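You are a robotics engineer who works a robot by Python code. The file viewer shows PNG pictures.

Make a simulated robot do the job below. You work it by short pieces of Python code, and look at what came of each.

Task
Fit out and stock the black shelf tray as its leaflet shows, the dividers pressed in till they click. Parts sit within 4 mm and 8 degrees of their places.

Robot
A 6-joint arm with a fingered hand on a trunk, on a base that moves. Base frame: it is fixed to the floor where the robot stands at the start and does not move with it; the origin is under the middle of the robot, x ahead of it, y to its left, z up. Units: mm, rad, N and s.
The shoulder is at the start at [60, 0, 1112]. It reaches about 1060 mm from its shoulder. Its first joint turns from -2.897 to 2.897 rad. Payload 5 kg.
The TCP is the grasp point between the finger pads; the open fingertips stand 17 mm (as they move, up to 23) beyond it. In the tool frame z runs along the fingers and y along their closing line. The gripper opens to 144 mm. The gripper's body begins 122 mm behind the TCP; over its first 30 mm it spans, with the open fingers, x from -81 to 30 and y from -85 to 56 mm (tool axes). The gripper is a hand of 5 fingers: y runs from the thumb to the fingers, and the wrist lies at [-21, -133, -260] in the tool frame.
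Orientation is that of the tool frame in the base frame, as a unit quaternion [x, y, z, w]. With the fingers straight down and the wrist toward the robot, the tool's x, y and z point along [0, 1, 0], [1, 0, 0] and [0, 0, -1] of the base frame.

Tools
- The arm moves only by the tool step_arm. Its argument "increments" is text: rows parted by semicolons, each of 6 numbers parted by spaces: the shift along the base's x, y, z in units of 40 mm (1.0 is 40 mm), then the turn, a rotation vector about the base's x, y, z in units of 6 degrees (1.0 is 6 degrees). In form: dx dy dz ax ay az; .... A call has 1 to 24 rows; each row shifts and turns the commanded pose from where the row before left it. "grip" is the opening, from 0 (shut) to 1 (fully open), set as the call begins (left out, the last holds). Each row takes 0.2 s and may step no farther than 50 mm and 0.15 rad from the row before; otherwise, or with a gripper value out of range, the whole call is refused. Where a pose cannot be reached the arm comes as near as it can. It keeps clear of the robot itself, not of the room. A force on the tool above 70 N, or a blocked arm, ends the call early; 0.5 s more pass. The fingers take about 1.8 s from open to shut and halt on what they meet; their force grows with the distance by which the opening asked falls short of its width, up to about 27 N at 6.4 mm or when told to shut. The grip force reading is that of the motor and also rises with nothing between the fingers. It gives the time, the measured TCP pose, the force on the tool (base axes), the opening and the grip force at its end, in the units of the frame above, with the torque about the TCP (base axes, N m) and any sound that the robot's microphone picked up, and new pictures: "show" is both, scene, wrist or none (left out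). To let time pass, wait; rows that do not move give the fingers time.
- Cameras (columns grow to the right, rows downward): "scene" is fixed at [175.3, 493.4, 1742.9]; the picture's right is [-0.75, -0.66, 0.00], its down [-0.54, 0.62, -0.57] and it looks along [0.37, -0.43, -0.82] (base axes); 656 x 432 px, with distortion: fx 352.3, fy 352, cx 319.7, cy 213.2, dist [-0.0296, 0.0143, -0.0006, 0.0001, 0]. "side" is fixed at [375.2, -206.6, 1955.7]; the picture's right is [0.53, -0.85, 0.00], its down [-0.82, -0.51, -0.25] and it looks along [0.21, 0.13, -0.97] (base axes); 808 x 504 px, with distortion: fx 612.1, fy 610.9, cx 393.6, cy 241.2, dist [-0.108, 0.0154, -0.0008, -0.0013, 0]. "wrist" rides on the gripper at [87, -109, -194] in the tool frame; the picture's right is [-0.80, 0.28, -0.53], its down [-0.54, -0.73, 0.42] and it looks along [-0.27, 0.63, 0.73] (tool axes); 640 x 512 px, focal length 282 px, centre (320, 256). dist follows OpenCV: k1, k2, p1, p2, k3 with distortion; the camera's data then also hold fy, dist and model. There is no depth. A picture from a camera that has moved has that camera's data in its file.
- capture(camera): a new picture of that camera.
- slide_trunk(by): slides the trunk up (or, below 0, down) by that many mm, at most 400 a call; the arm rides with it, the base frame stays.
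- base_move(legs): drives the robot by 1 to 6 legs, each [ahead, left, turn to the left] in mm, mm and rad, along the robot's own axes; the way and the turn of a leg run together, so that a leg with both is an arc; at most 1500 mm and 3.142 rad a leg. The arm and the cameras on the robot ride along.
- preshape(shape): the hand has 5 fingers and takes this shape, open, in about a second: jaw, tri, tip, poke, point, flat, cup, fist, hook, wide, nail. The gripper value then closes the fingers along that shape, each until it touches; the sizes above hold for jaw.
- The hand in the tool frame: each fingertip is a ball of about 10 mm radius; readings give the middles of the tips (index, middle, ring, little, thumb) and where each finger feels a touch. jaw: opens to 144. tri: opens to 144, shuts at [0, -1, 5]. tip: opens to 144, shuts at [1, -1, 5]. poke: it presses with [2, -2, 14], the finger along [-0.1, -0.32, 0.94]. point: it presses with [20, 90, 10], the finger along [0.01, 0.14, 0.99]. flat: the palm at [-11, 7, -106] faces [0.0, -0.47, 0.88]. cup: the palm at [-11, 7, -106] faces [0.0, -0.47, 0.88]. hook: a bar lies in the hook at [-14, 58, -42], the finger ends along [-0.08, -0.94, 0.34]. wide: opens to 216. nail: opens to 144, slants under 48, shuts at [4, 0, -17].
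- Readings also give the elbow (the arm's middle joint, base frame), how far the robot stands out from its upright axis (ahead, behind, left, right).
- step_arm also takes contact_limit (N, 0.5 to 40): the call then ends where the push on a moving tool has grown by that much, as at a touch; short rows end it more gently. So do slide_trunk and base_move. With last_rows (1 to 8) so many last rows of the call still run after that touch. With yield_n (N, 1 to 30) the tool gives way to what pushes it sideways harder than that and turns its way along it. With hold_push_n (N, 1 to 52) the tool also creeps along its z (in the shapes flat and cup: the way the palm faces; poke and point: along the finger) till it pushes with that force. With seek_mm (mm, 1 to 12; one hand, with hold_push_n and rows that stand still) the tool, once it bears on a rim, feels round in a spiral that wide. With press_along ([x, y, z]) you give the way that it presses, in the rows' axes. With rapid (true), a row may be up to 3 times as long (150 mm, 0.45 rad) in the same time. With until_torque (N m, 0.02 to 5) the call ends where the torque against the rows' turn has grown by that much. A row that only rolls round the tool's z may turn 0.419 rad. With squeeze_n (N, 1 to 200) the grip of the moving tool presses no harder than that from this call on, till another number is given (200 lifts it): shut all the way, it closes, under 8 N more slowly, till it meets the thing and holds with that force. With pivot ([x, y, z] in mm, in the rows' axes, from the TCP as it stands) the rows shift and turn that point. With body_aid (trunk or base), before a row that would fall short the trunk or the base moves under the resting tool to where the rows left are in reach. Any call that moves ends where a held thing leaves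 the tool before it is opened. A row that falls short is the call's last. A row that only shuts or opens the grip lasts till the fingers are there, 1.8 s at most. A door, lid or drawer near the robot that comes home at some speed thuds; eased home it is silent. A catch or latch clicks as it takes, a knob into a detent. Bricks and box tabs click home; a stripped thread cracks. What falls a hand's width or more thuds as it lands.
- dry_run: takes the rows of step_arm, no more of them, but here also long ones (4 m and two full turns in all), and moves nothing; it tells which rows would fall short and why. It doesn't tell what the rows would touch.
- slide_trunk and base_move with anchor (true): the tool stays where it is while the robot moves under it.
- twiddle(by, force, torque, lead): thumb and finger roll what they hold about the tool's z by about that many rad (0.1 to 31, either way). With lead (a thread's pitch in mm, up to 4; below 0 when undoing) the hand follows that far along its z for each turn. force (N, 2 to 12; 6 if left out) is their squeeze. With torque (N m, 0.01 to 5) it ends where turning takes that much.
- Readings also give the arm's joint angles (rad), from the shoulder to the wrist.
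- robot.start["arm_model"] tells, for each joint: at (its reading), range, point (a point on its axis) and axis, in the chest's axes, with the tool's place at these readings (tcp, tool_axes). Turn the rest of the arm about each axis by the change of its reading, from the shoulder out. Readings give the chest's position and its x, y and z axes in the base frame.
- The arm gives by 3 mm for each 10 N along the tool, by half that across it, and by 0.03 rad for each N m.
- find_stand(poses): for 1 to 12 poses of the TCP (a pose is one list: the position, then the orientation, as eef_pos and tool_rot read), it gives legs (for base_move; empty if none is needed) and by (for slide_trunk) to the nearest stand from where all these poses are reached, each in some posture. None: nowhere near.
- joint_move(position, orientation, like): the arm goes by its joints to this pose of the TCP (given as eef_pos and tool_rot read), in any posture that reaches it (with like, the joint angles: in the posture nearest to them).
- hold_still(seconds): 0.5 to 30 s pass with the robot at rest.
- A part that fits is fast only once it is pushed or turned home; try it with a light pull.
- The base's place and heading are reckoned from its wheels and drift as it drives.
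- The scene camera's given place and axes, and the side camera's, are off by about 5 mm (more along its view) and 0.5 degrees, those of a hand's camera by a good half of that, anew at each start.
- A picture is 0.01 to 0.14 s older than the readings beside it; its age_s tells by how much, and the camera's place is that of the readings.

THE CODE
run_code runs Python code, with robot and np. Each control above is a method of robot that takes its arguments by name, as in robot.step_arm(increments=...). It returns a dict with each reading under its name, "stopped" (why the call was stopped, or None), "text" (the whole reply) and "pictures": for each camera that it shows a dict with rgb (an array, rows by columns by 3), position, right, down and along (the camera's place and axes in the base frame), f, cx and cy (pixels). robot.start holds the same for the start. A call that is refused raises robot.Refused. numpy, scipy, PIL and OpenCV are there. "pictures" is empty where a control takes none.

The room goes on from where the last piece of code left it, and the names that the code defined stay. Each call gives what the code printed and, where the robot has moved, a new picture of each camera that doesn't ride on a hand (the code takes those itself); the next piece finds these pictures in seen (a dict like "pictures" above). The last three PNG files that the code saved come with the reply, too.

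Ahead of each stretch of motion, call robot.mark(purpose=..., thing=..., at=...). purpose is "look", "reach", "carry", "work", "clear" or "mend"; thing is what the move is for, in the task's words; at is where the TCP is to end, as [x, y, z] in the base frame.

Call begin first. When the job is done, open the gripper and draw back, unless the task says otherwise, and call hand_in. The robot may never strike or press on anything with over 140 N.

Request:
begin()

```text
The code runs in /workdir/runs/start0.
time_s: 0.0
eef_pos: [322.8, -385.6, 952.5]
tool_rot: [0.707, 0.707, 0.0, 0.0]
force: [0.0, 0.3, 0.5]
ft_torque: [0.0, 0.01, 0.01]
gripper_width: 143.6
grip_force: 0.0
shape: jaw
fingertips: [[9.2, 81.4, 4.6], [-16.1, 81.8, 6.1], [-39.9, 82.9, -0.6], [-61.1, 80.1, -26.3], [-0.4, -82.8, 3.2]]
joint angles: [1.262, 0.152, 0.0, 2.142, 0.614, 0.984, -2.126]
elbow: [88.7, -86.5, 1455.1]
trunk travel left (down, up): [-521.0, 69.0]
robot x, y, heading: [-1.9, -1.8, -0.003]
stands out: [431.0, 319.0, 319.0, 474.0]
chest position: [0.6, -1.6, 1112.1]
chest axes: [[1.0, 0.0, -0.0001], [0.0, 1.0, 0.0007], [0.0001, -0.0007, 1.0]]
at 0 s; pictures: scene, side
```

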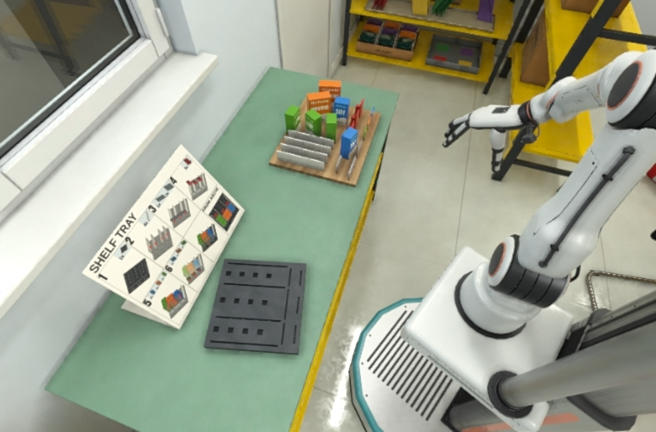

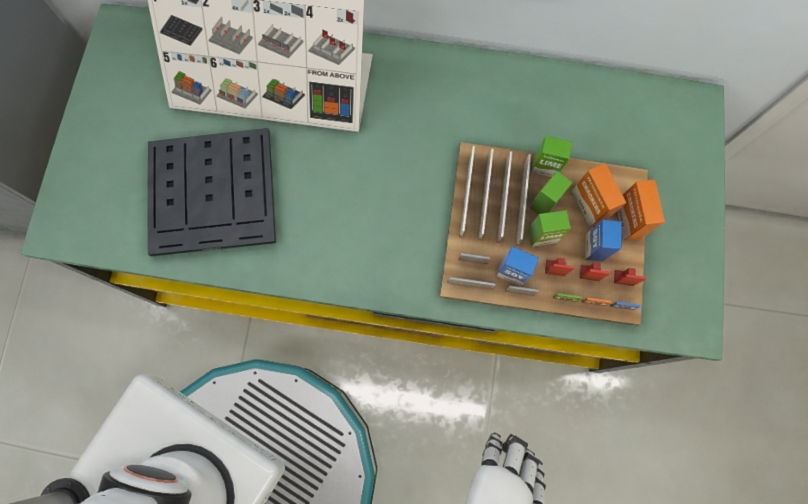

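```python
from PIL import Image
import cv2, json
print(robot.start.keys())
for k,v in robot.start.items():
    if k not in ('pictures','text'): print(k, v)
P=robot.start['pictures']
for c,p in P.items():
    print(c,{k:v for k,v in p.items() if k!='rgb'})
def crop(img,box,s,name):
    im=Image.fromarray(img).crop(box); im=im.resize((im.width*s,im.height*s),Image.LANCZOS); im.save(name)
crop(P['scene']['rgb'],(70,135,260,340),6,'a.png')
crop(P['side']['rgb'],(140,0,380,140),6,'b.png')
crop(P['side']['rgb'],(430,125,680,335),6,'c.png')
```

```text
dict_keys(['stopped', 'text', 'time_s', 'eef_pos', 'tool_rot', 'force', 'ft_torque', 'gripper_width', 'grip_force', 'shape', 'fingertips', 'joint angles', 'elbow', 'trunk travel left (down, up)', 'robot x, y, heading', 'stands out', 'chest position', 'chest axes', 'pictures', 'arm_model'])
stopped None
time_s 0.0
eef_pos [322.8, -385.6, 952.5]
tool_rot [0.707, 0.707, 0.0, 0.0]
force [0.0, 0.3, 0.5]
ft_torque [0.0, 0.01, 0.01]
gripper_width 143.6
grip_force 0.0
shape jaw
fingertips [[9.2, 81.4, 4.6], [-16.1, 81.8, 6.1], [-39.9, 82.9, -0.6], [-61.1, 80.1, -26.3], [-0.4, -82.8, 3.2]]
joint angles [1.262, 0.152, 0.0, 2.142, 0.614, 0.984, -2.126]
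elbow [88.7, -86.5, 1455.1]
trunk travel left (down, up) [-521.0, 69.0]
robot x, y, heading [-1.9, -1.8, -0.003]
stands out [431.0, 319.0, 319.0, 474.0]
chest position [0.6, -1.6, 1112.1]
chest axes [[1.0, 0.0, -0.0001], [0.0, 1.0, 0.0007], [0.0001, -0.0007, 1.0]]
arm_model {'at': [1.26187, 0.15219, 0.0, 2.141, 0.61383, 0.98402, -2.12599], 'range': [[-2.86234, 2.86234], [-1.46608, 2.05949], [0.0, 0.0], [0.03491, 2.56563], [-2.86234, 2.86234], [-2.86234, 2.86234], [-3.00197, 3.00197]], 'point': [[59.9, 0.6, -171.4], [59.9, 0.8, 0.2], [64.8, -14.5, 105.2], [87.9, -87.0, 344.0], [125.7, -205.5, 286.6], [189.4, -405.0, 102.3], [231.5, -405.1, 46.4]], 'axis': [[0.0001, -0.0007, -1.0], [0.9527, 0.304, -0.0001], [0.0, 0.0, 0.0], [0.9527, 0.304, -0.0001], [0.2281, -0.7151, -0.6607], [0.8886, -0.4565, 0.0438], [0.602, -0.0006, -0.7985]], 'slides': [False, False, False, False, False, False, False], 'tcp': [322.7, -383.9, -157.9], 'tool_axes': [[0.0001, 1.0, -0.0006], [1.0, -0.0001, 0.0002], [0.0002, -0.0006, -1.0]]}
scene {'position': array([ 175.3,  493.4, 1742.9]), 'right': array([-0.7545, -0.6563,  0.    ]), 'down': array([-0.5409,  0.6218, -0.5663]), 'along': array([ 0.3717, -0.4273, -0.8242]), 'f': 352.3, 'cx': 319.7, 'cy': 213.2, 'fy': 352.0, 'dist': array([-0.0296,  0.0143, -0.0006,  0.0001,  0.    ]), 'model': 'radial', 'age_s': 0.034}
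wrist {'position': array([ 214.4, -299.2, 1147.6]), 'right': array([ 0.2829, -0.7972,  0.5334]), 'down': array([-0.7263, -0.5412, -0.4237]), 'along': array([ 0.6264, -0.2676, -0.7321]), 'f': 281.5, 'cx': 320.0, 'cy': 256.0, 'age_s': 0.032}
side {'position': array([ 375.2, -206.6, 1955.7]), 'right': array([ 0.5314, -0.8471,  0.    ]), 'down': array([-0.8195, -0.514 , -0.2535]), 'along': array([ 0.2147,  0.1347, -0.9673]), 'f': 612.1, 'cx': 393.6, 'cy': 241.2, 'fy': 610.9, 'dist': array([-0.108 ,  0.0154, -0.0008, -0.0013,  0.    ]), 'model': 'radial', 'age_s': 0.016}
at 0 s; pictures: a.png, b.png, c.png
```

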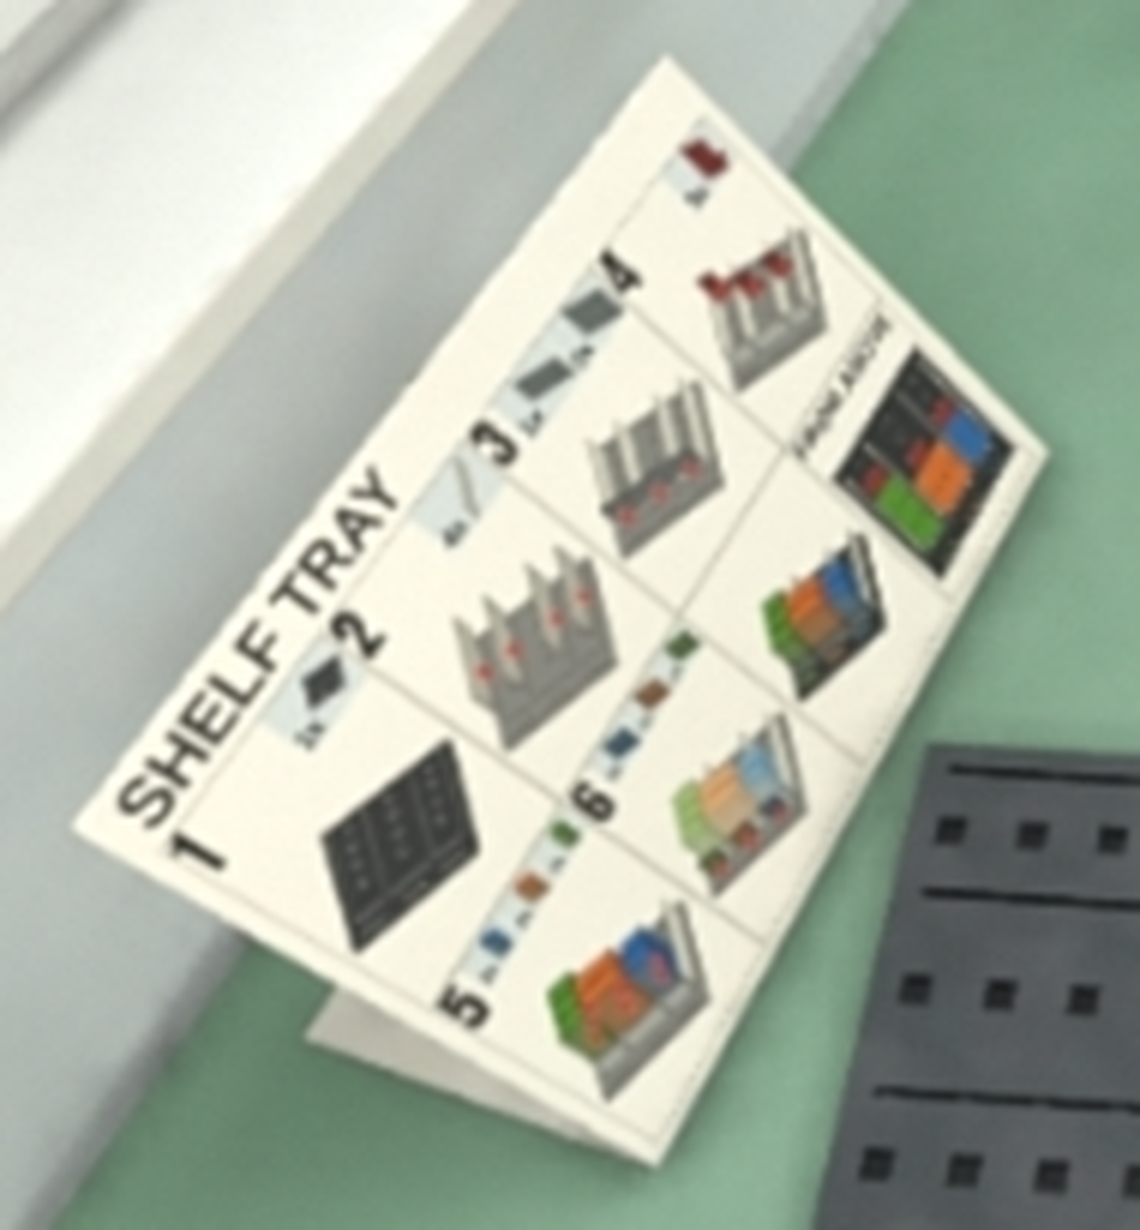

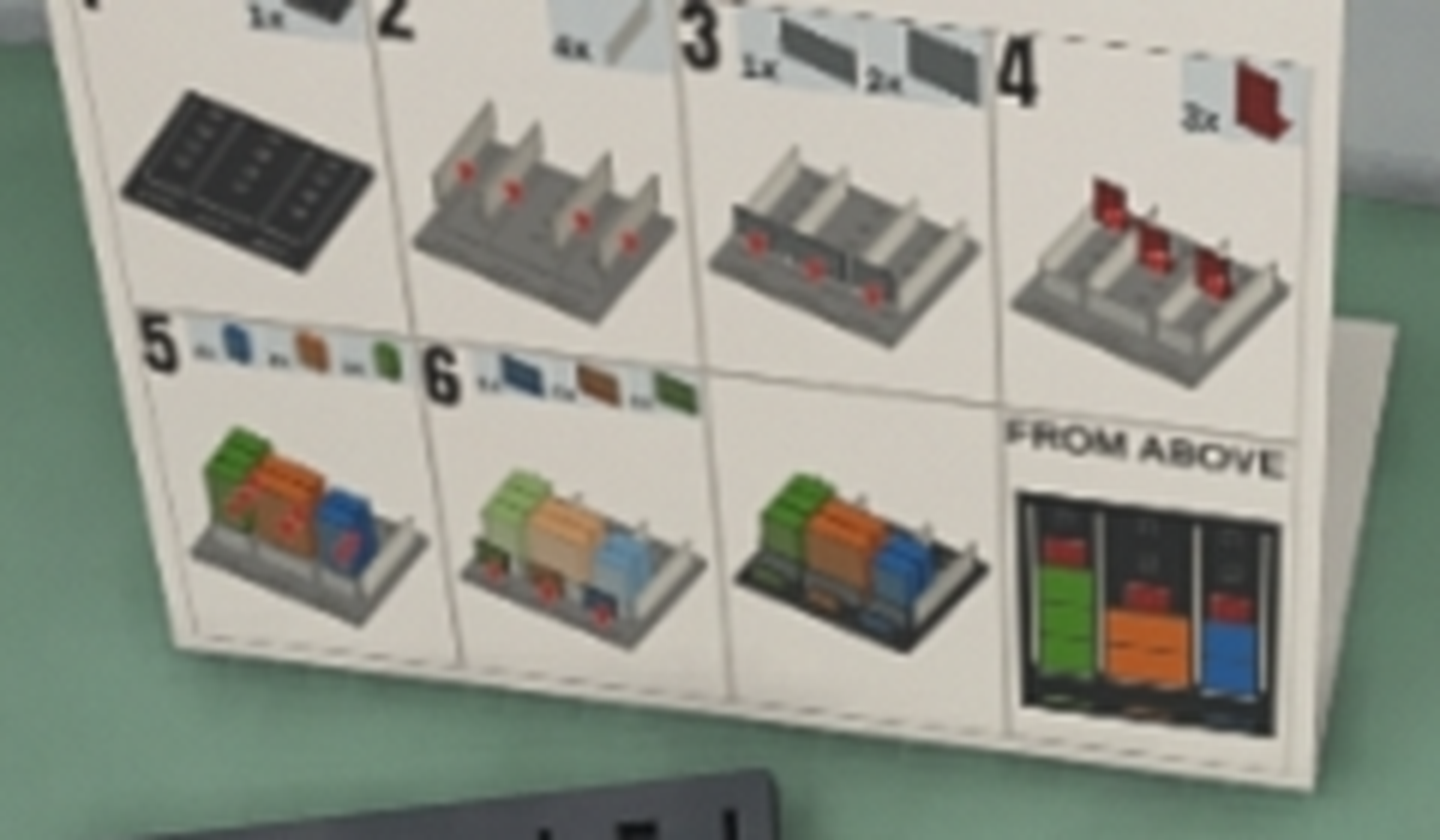

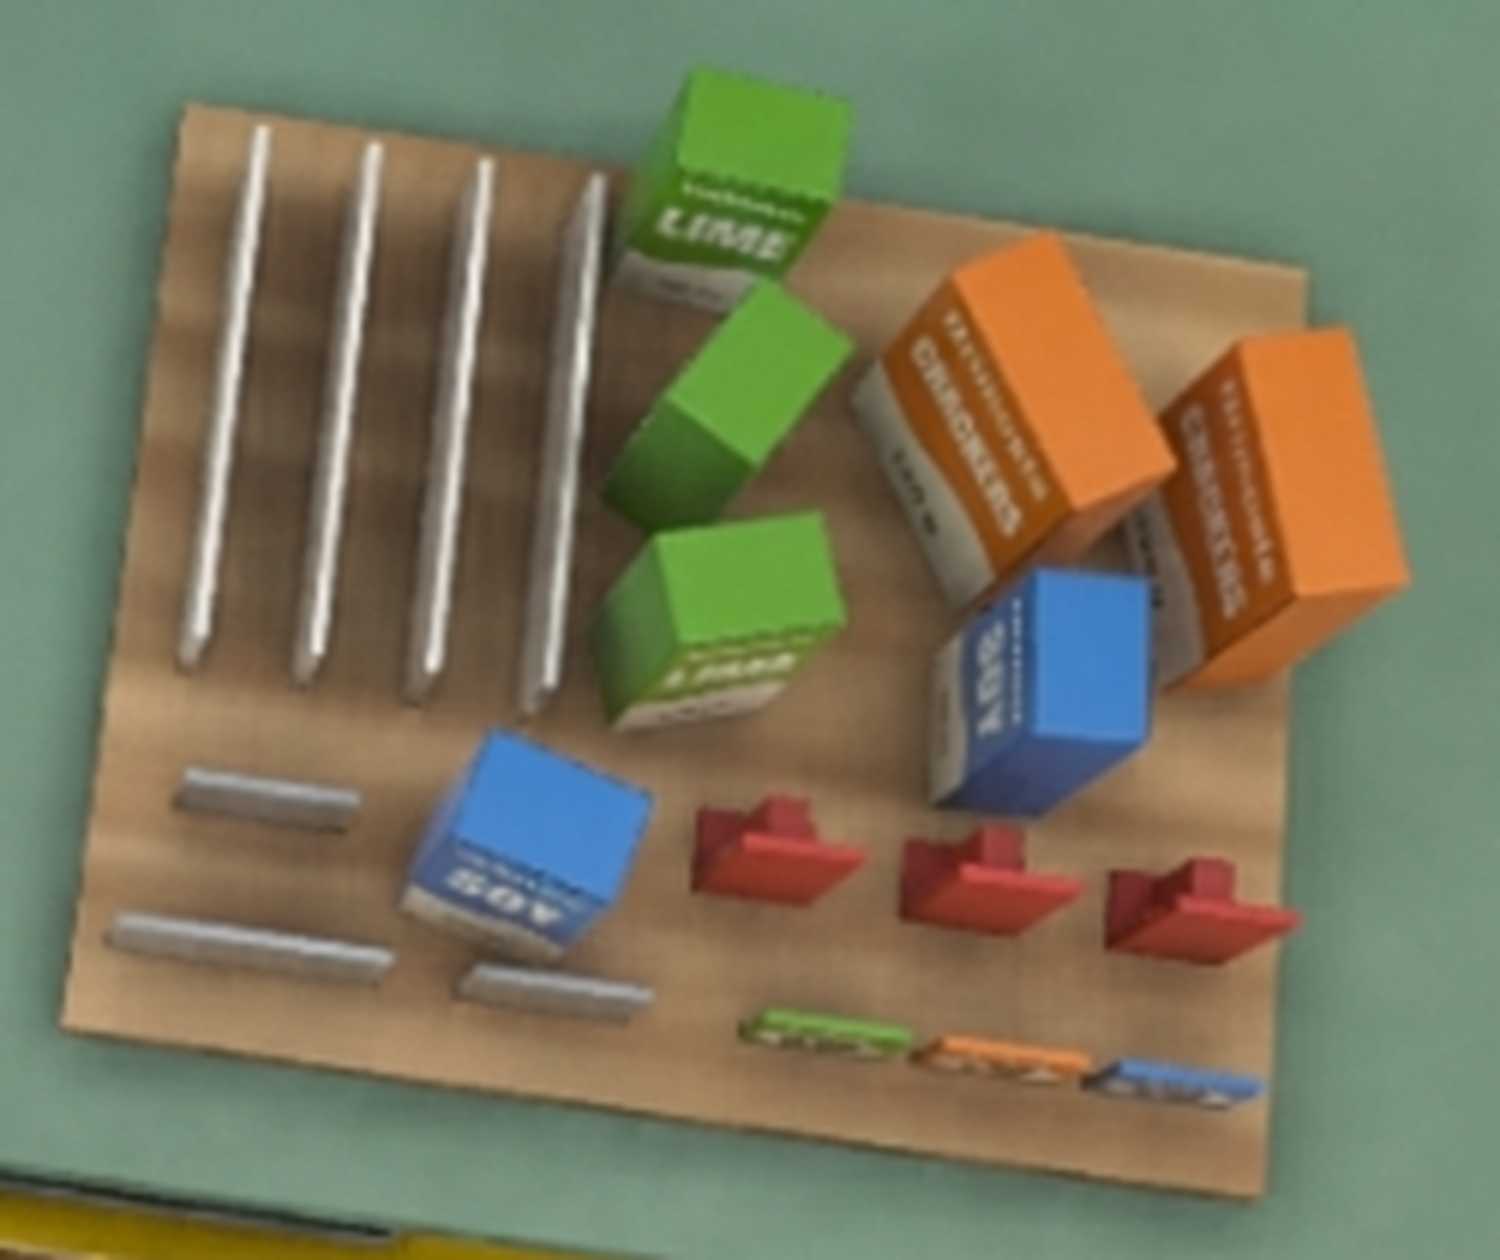

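```python
def cap(c,n=1):
    ims=[]
    for i in range(n):
        r=robot.capture(camera=c); p=r['pictures'][c]; ims.append(p['rgb'].astype(float))
    p=dict(p); p['rgb']=np.clip(np.mean(ims,0),0,255).astype(np.uint8); p['f32']=np.mean(ims,0)
    return p
S0=cap('scene',8); D0=cap('side',8); W0=cap('wrist',4)
def crop(img,box,s,name,gam=1.0):
    if gam!=1: img=(255*(img/255.)**gam).astype(np.uint8)
    im=Image.fromarray(img).crop(box); im=im.resize((int(im.width*s),int(im.height*s)),Image.BICUBIC); im.save(name)
crop(W0['rgb'],(0,0,640,512),2,'a.png')
crop(S0['rgb'],(260,70,390,195),9,'b.png')
crop(D0['rgb'],(135,115,290,265),8,'c.png',0.6)
```

```text
at 0 s; pictures: a.png, b.png, c.png
```

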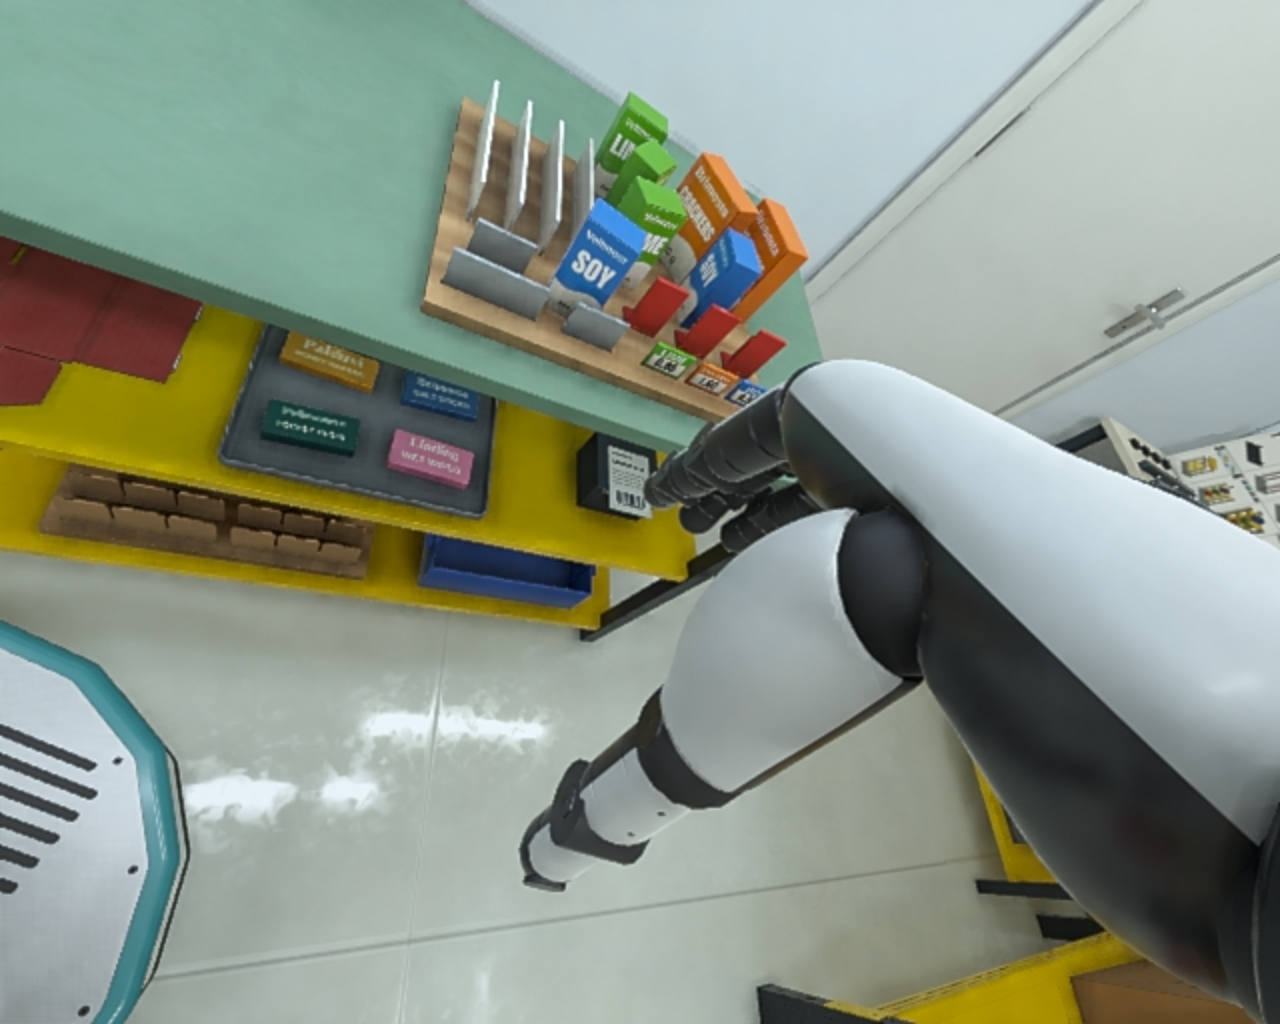

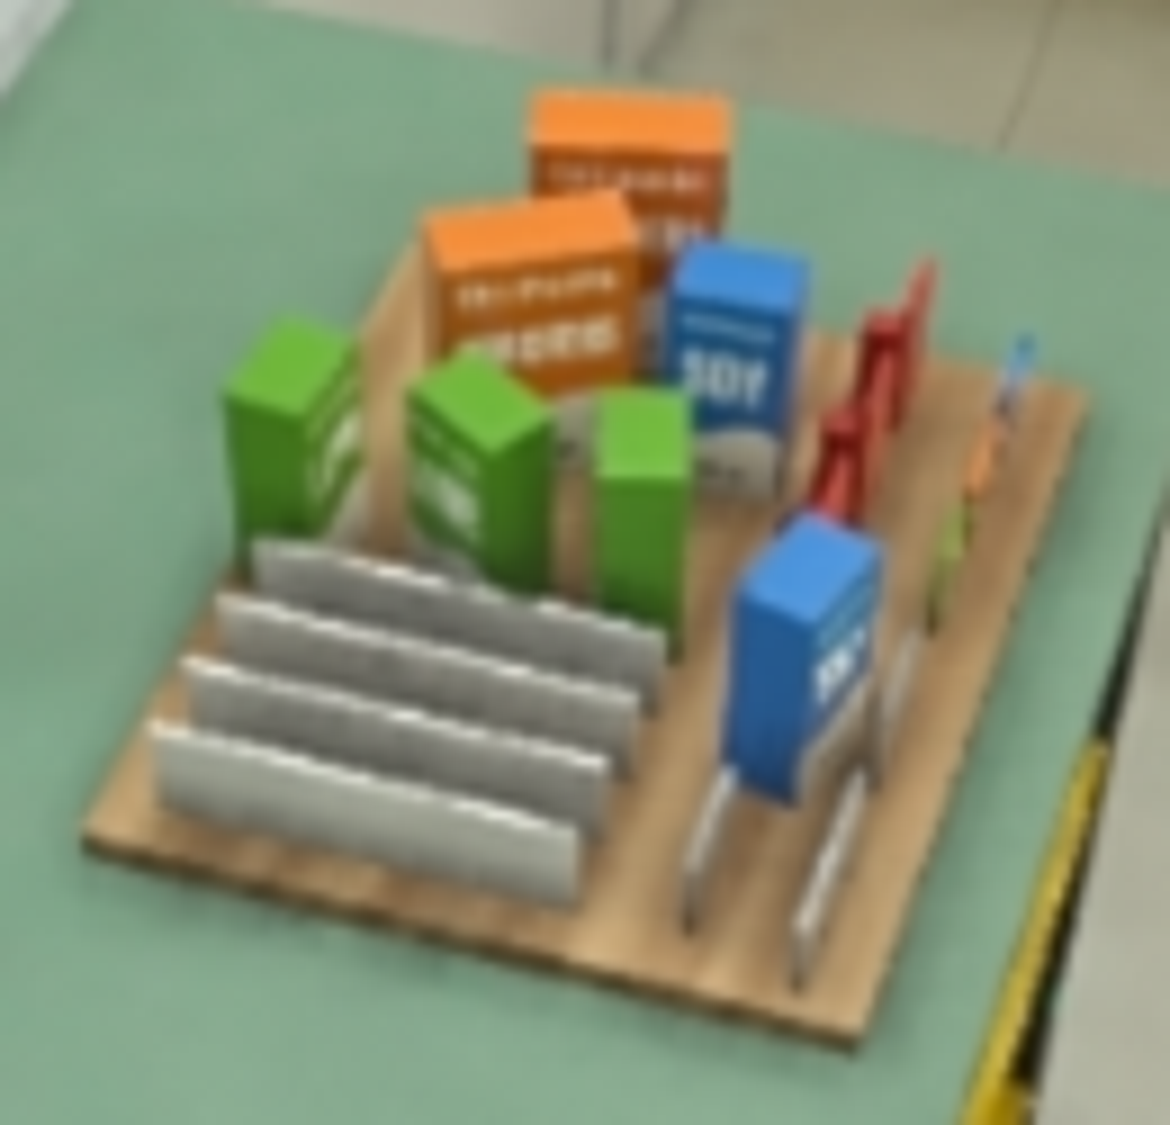

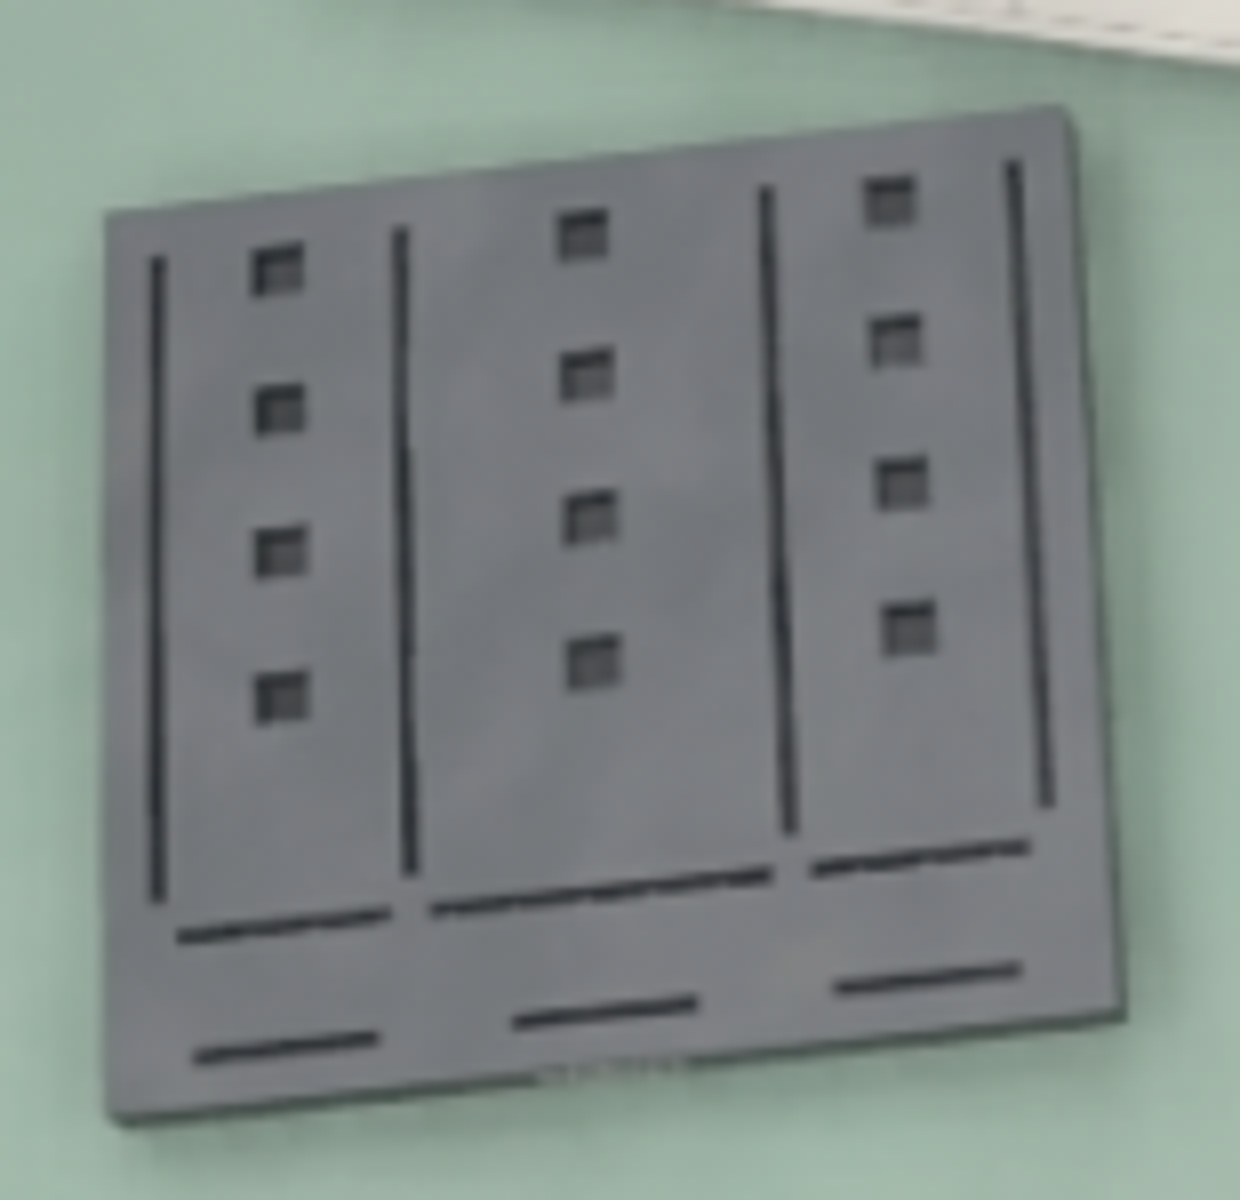

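```python
from scipy.spatial.transform import Rotation as Rot
from scipy.optimize import least_squares
np.set_printoptions(precision=2,suppress=True,linewidth=160)
def camR(p):
    M=np.array([p['right'],p['down'],p['along']],float)
    U,s,Vt=np.linalg.svd(M); return U@Vt
def proj(p,X):
    X=np.atleast_2d(np.array(X,float)); c=(X-p['position'])@camR(p).T
    x=c[:,0]/c[:,2]; y=c[:,1]/c[:,2]
    d=p.get('dist')
    if d is not None:
        r2=x*x+y*y; k=1+d[0]*r2+d[1]*r2*r2+d[4]*r2**3
        x,y=x*k+2*d[2]*x*y+d[3]*(r2+2*x*x), y*k+d[2]*(r2+2*y*y)+2*d[3]*x*y
    return np.stack([p['f']*x+p['cx'],p.get('fy',p['f'])*y+p['cy']],1)
def ray(p,uv):
    uv=np.atleast_2d(np.array(uv,float))
    K=np.array([[p['f'],0,p['cx']],[0,p.get('fy',p['f']),p['cy']],[0,0,1]])
    d=p.get('dist'); d=np.zeros(5) if d is None else np.array(d,float)
    n=cv2.undistortPointsIter(uv.reshape(-1,1,2),K,d,None,None,(cv2.TERM_CRITERIA_COUNT|cv2.TERM_CRITERIA_EPS,50,1e-10)).reshape(-1,2)
    v=np.c_[n,np.ones(len(n))]@camR(p); return v/np.linalg.norm(v,axis=1,keepdims=True)
def onz(p,uv,z):
    v=ray(p,uv); t=(z-p['position'][2])/v[:,2]; return p['position']+v*t[:,None]
def tri(obs):
    A=np.zeros((3,3));b=np.zeros(3)
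    for p,uv in obs:
        v=ray(p,uv)[0]; M=np.eye(3)-np.outer(v,v); A+=M; b+=M@p['position']
    X=np.linalg.solve(A,b)
    return X,[ (proj(p,X)[0]-np.array(uv)).round(1) for p,uv in obs]
def uncrop(box,s,pts):
    pts=np.array(pts,float); return (pts+0.5)/s-0.5+np.array(box[:2])
crop(S0['rgb'],(195,250,320,365),10,'a.png',0.6)
crop(W0['rgb'],(200,30,420,220),6,'b.png')
crop(D0['rgb'],(430,125,680,335),6,'c.png')
```

```text
at 0 s; pictures: a.png, b.png, c.png
```

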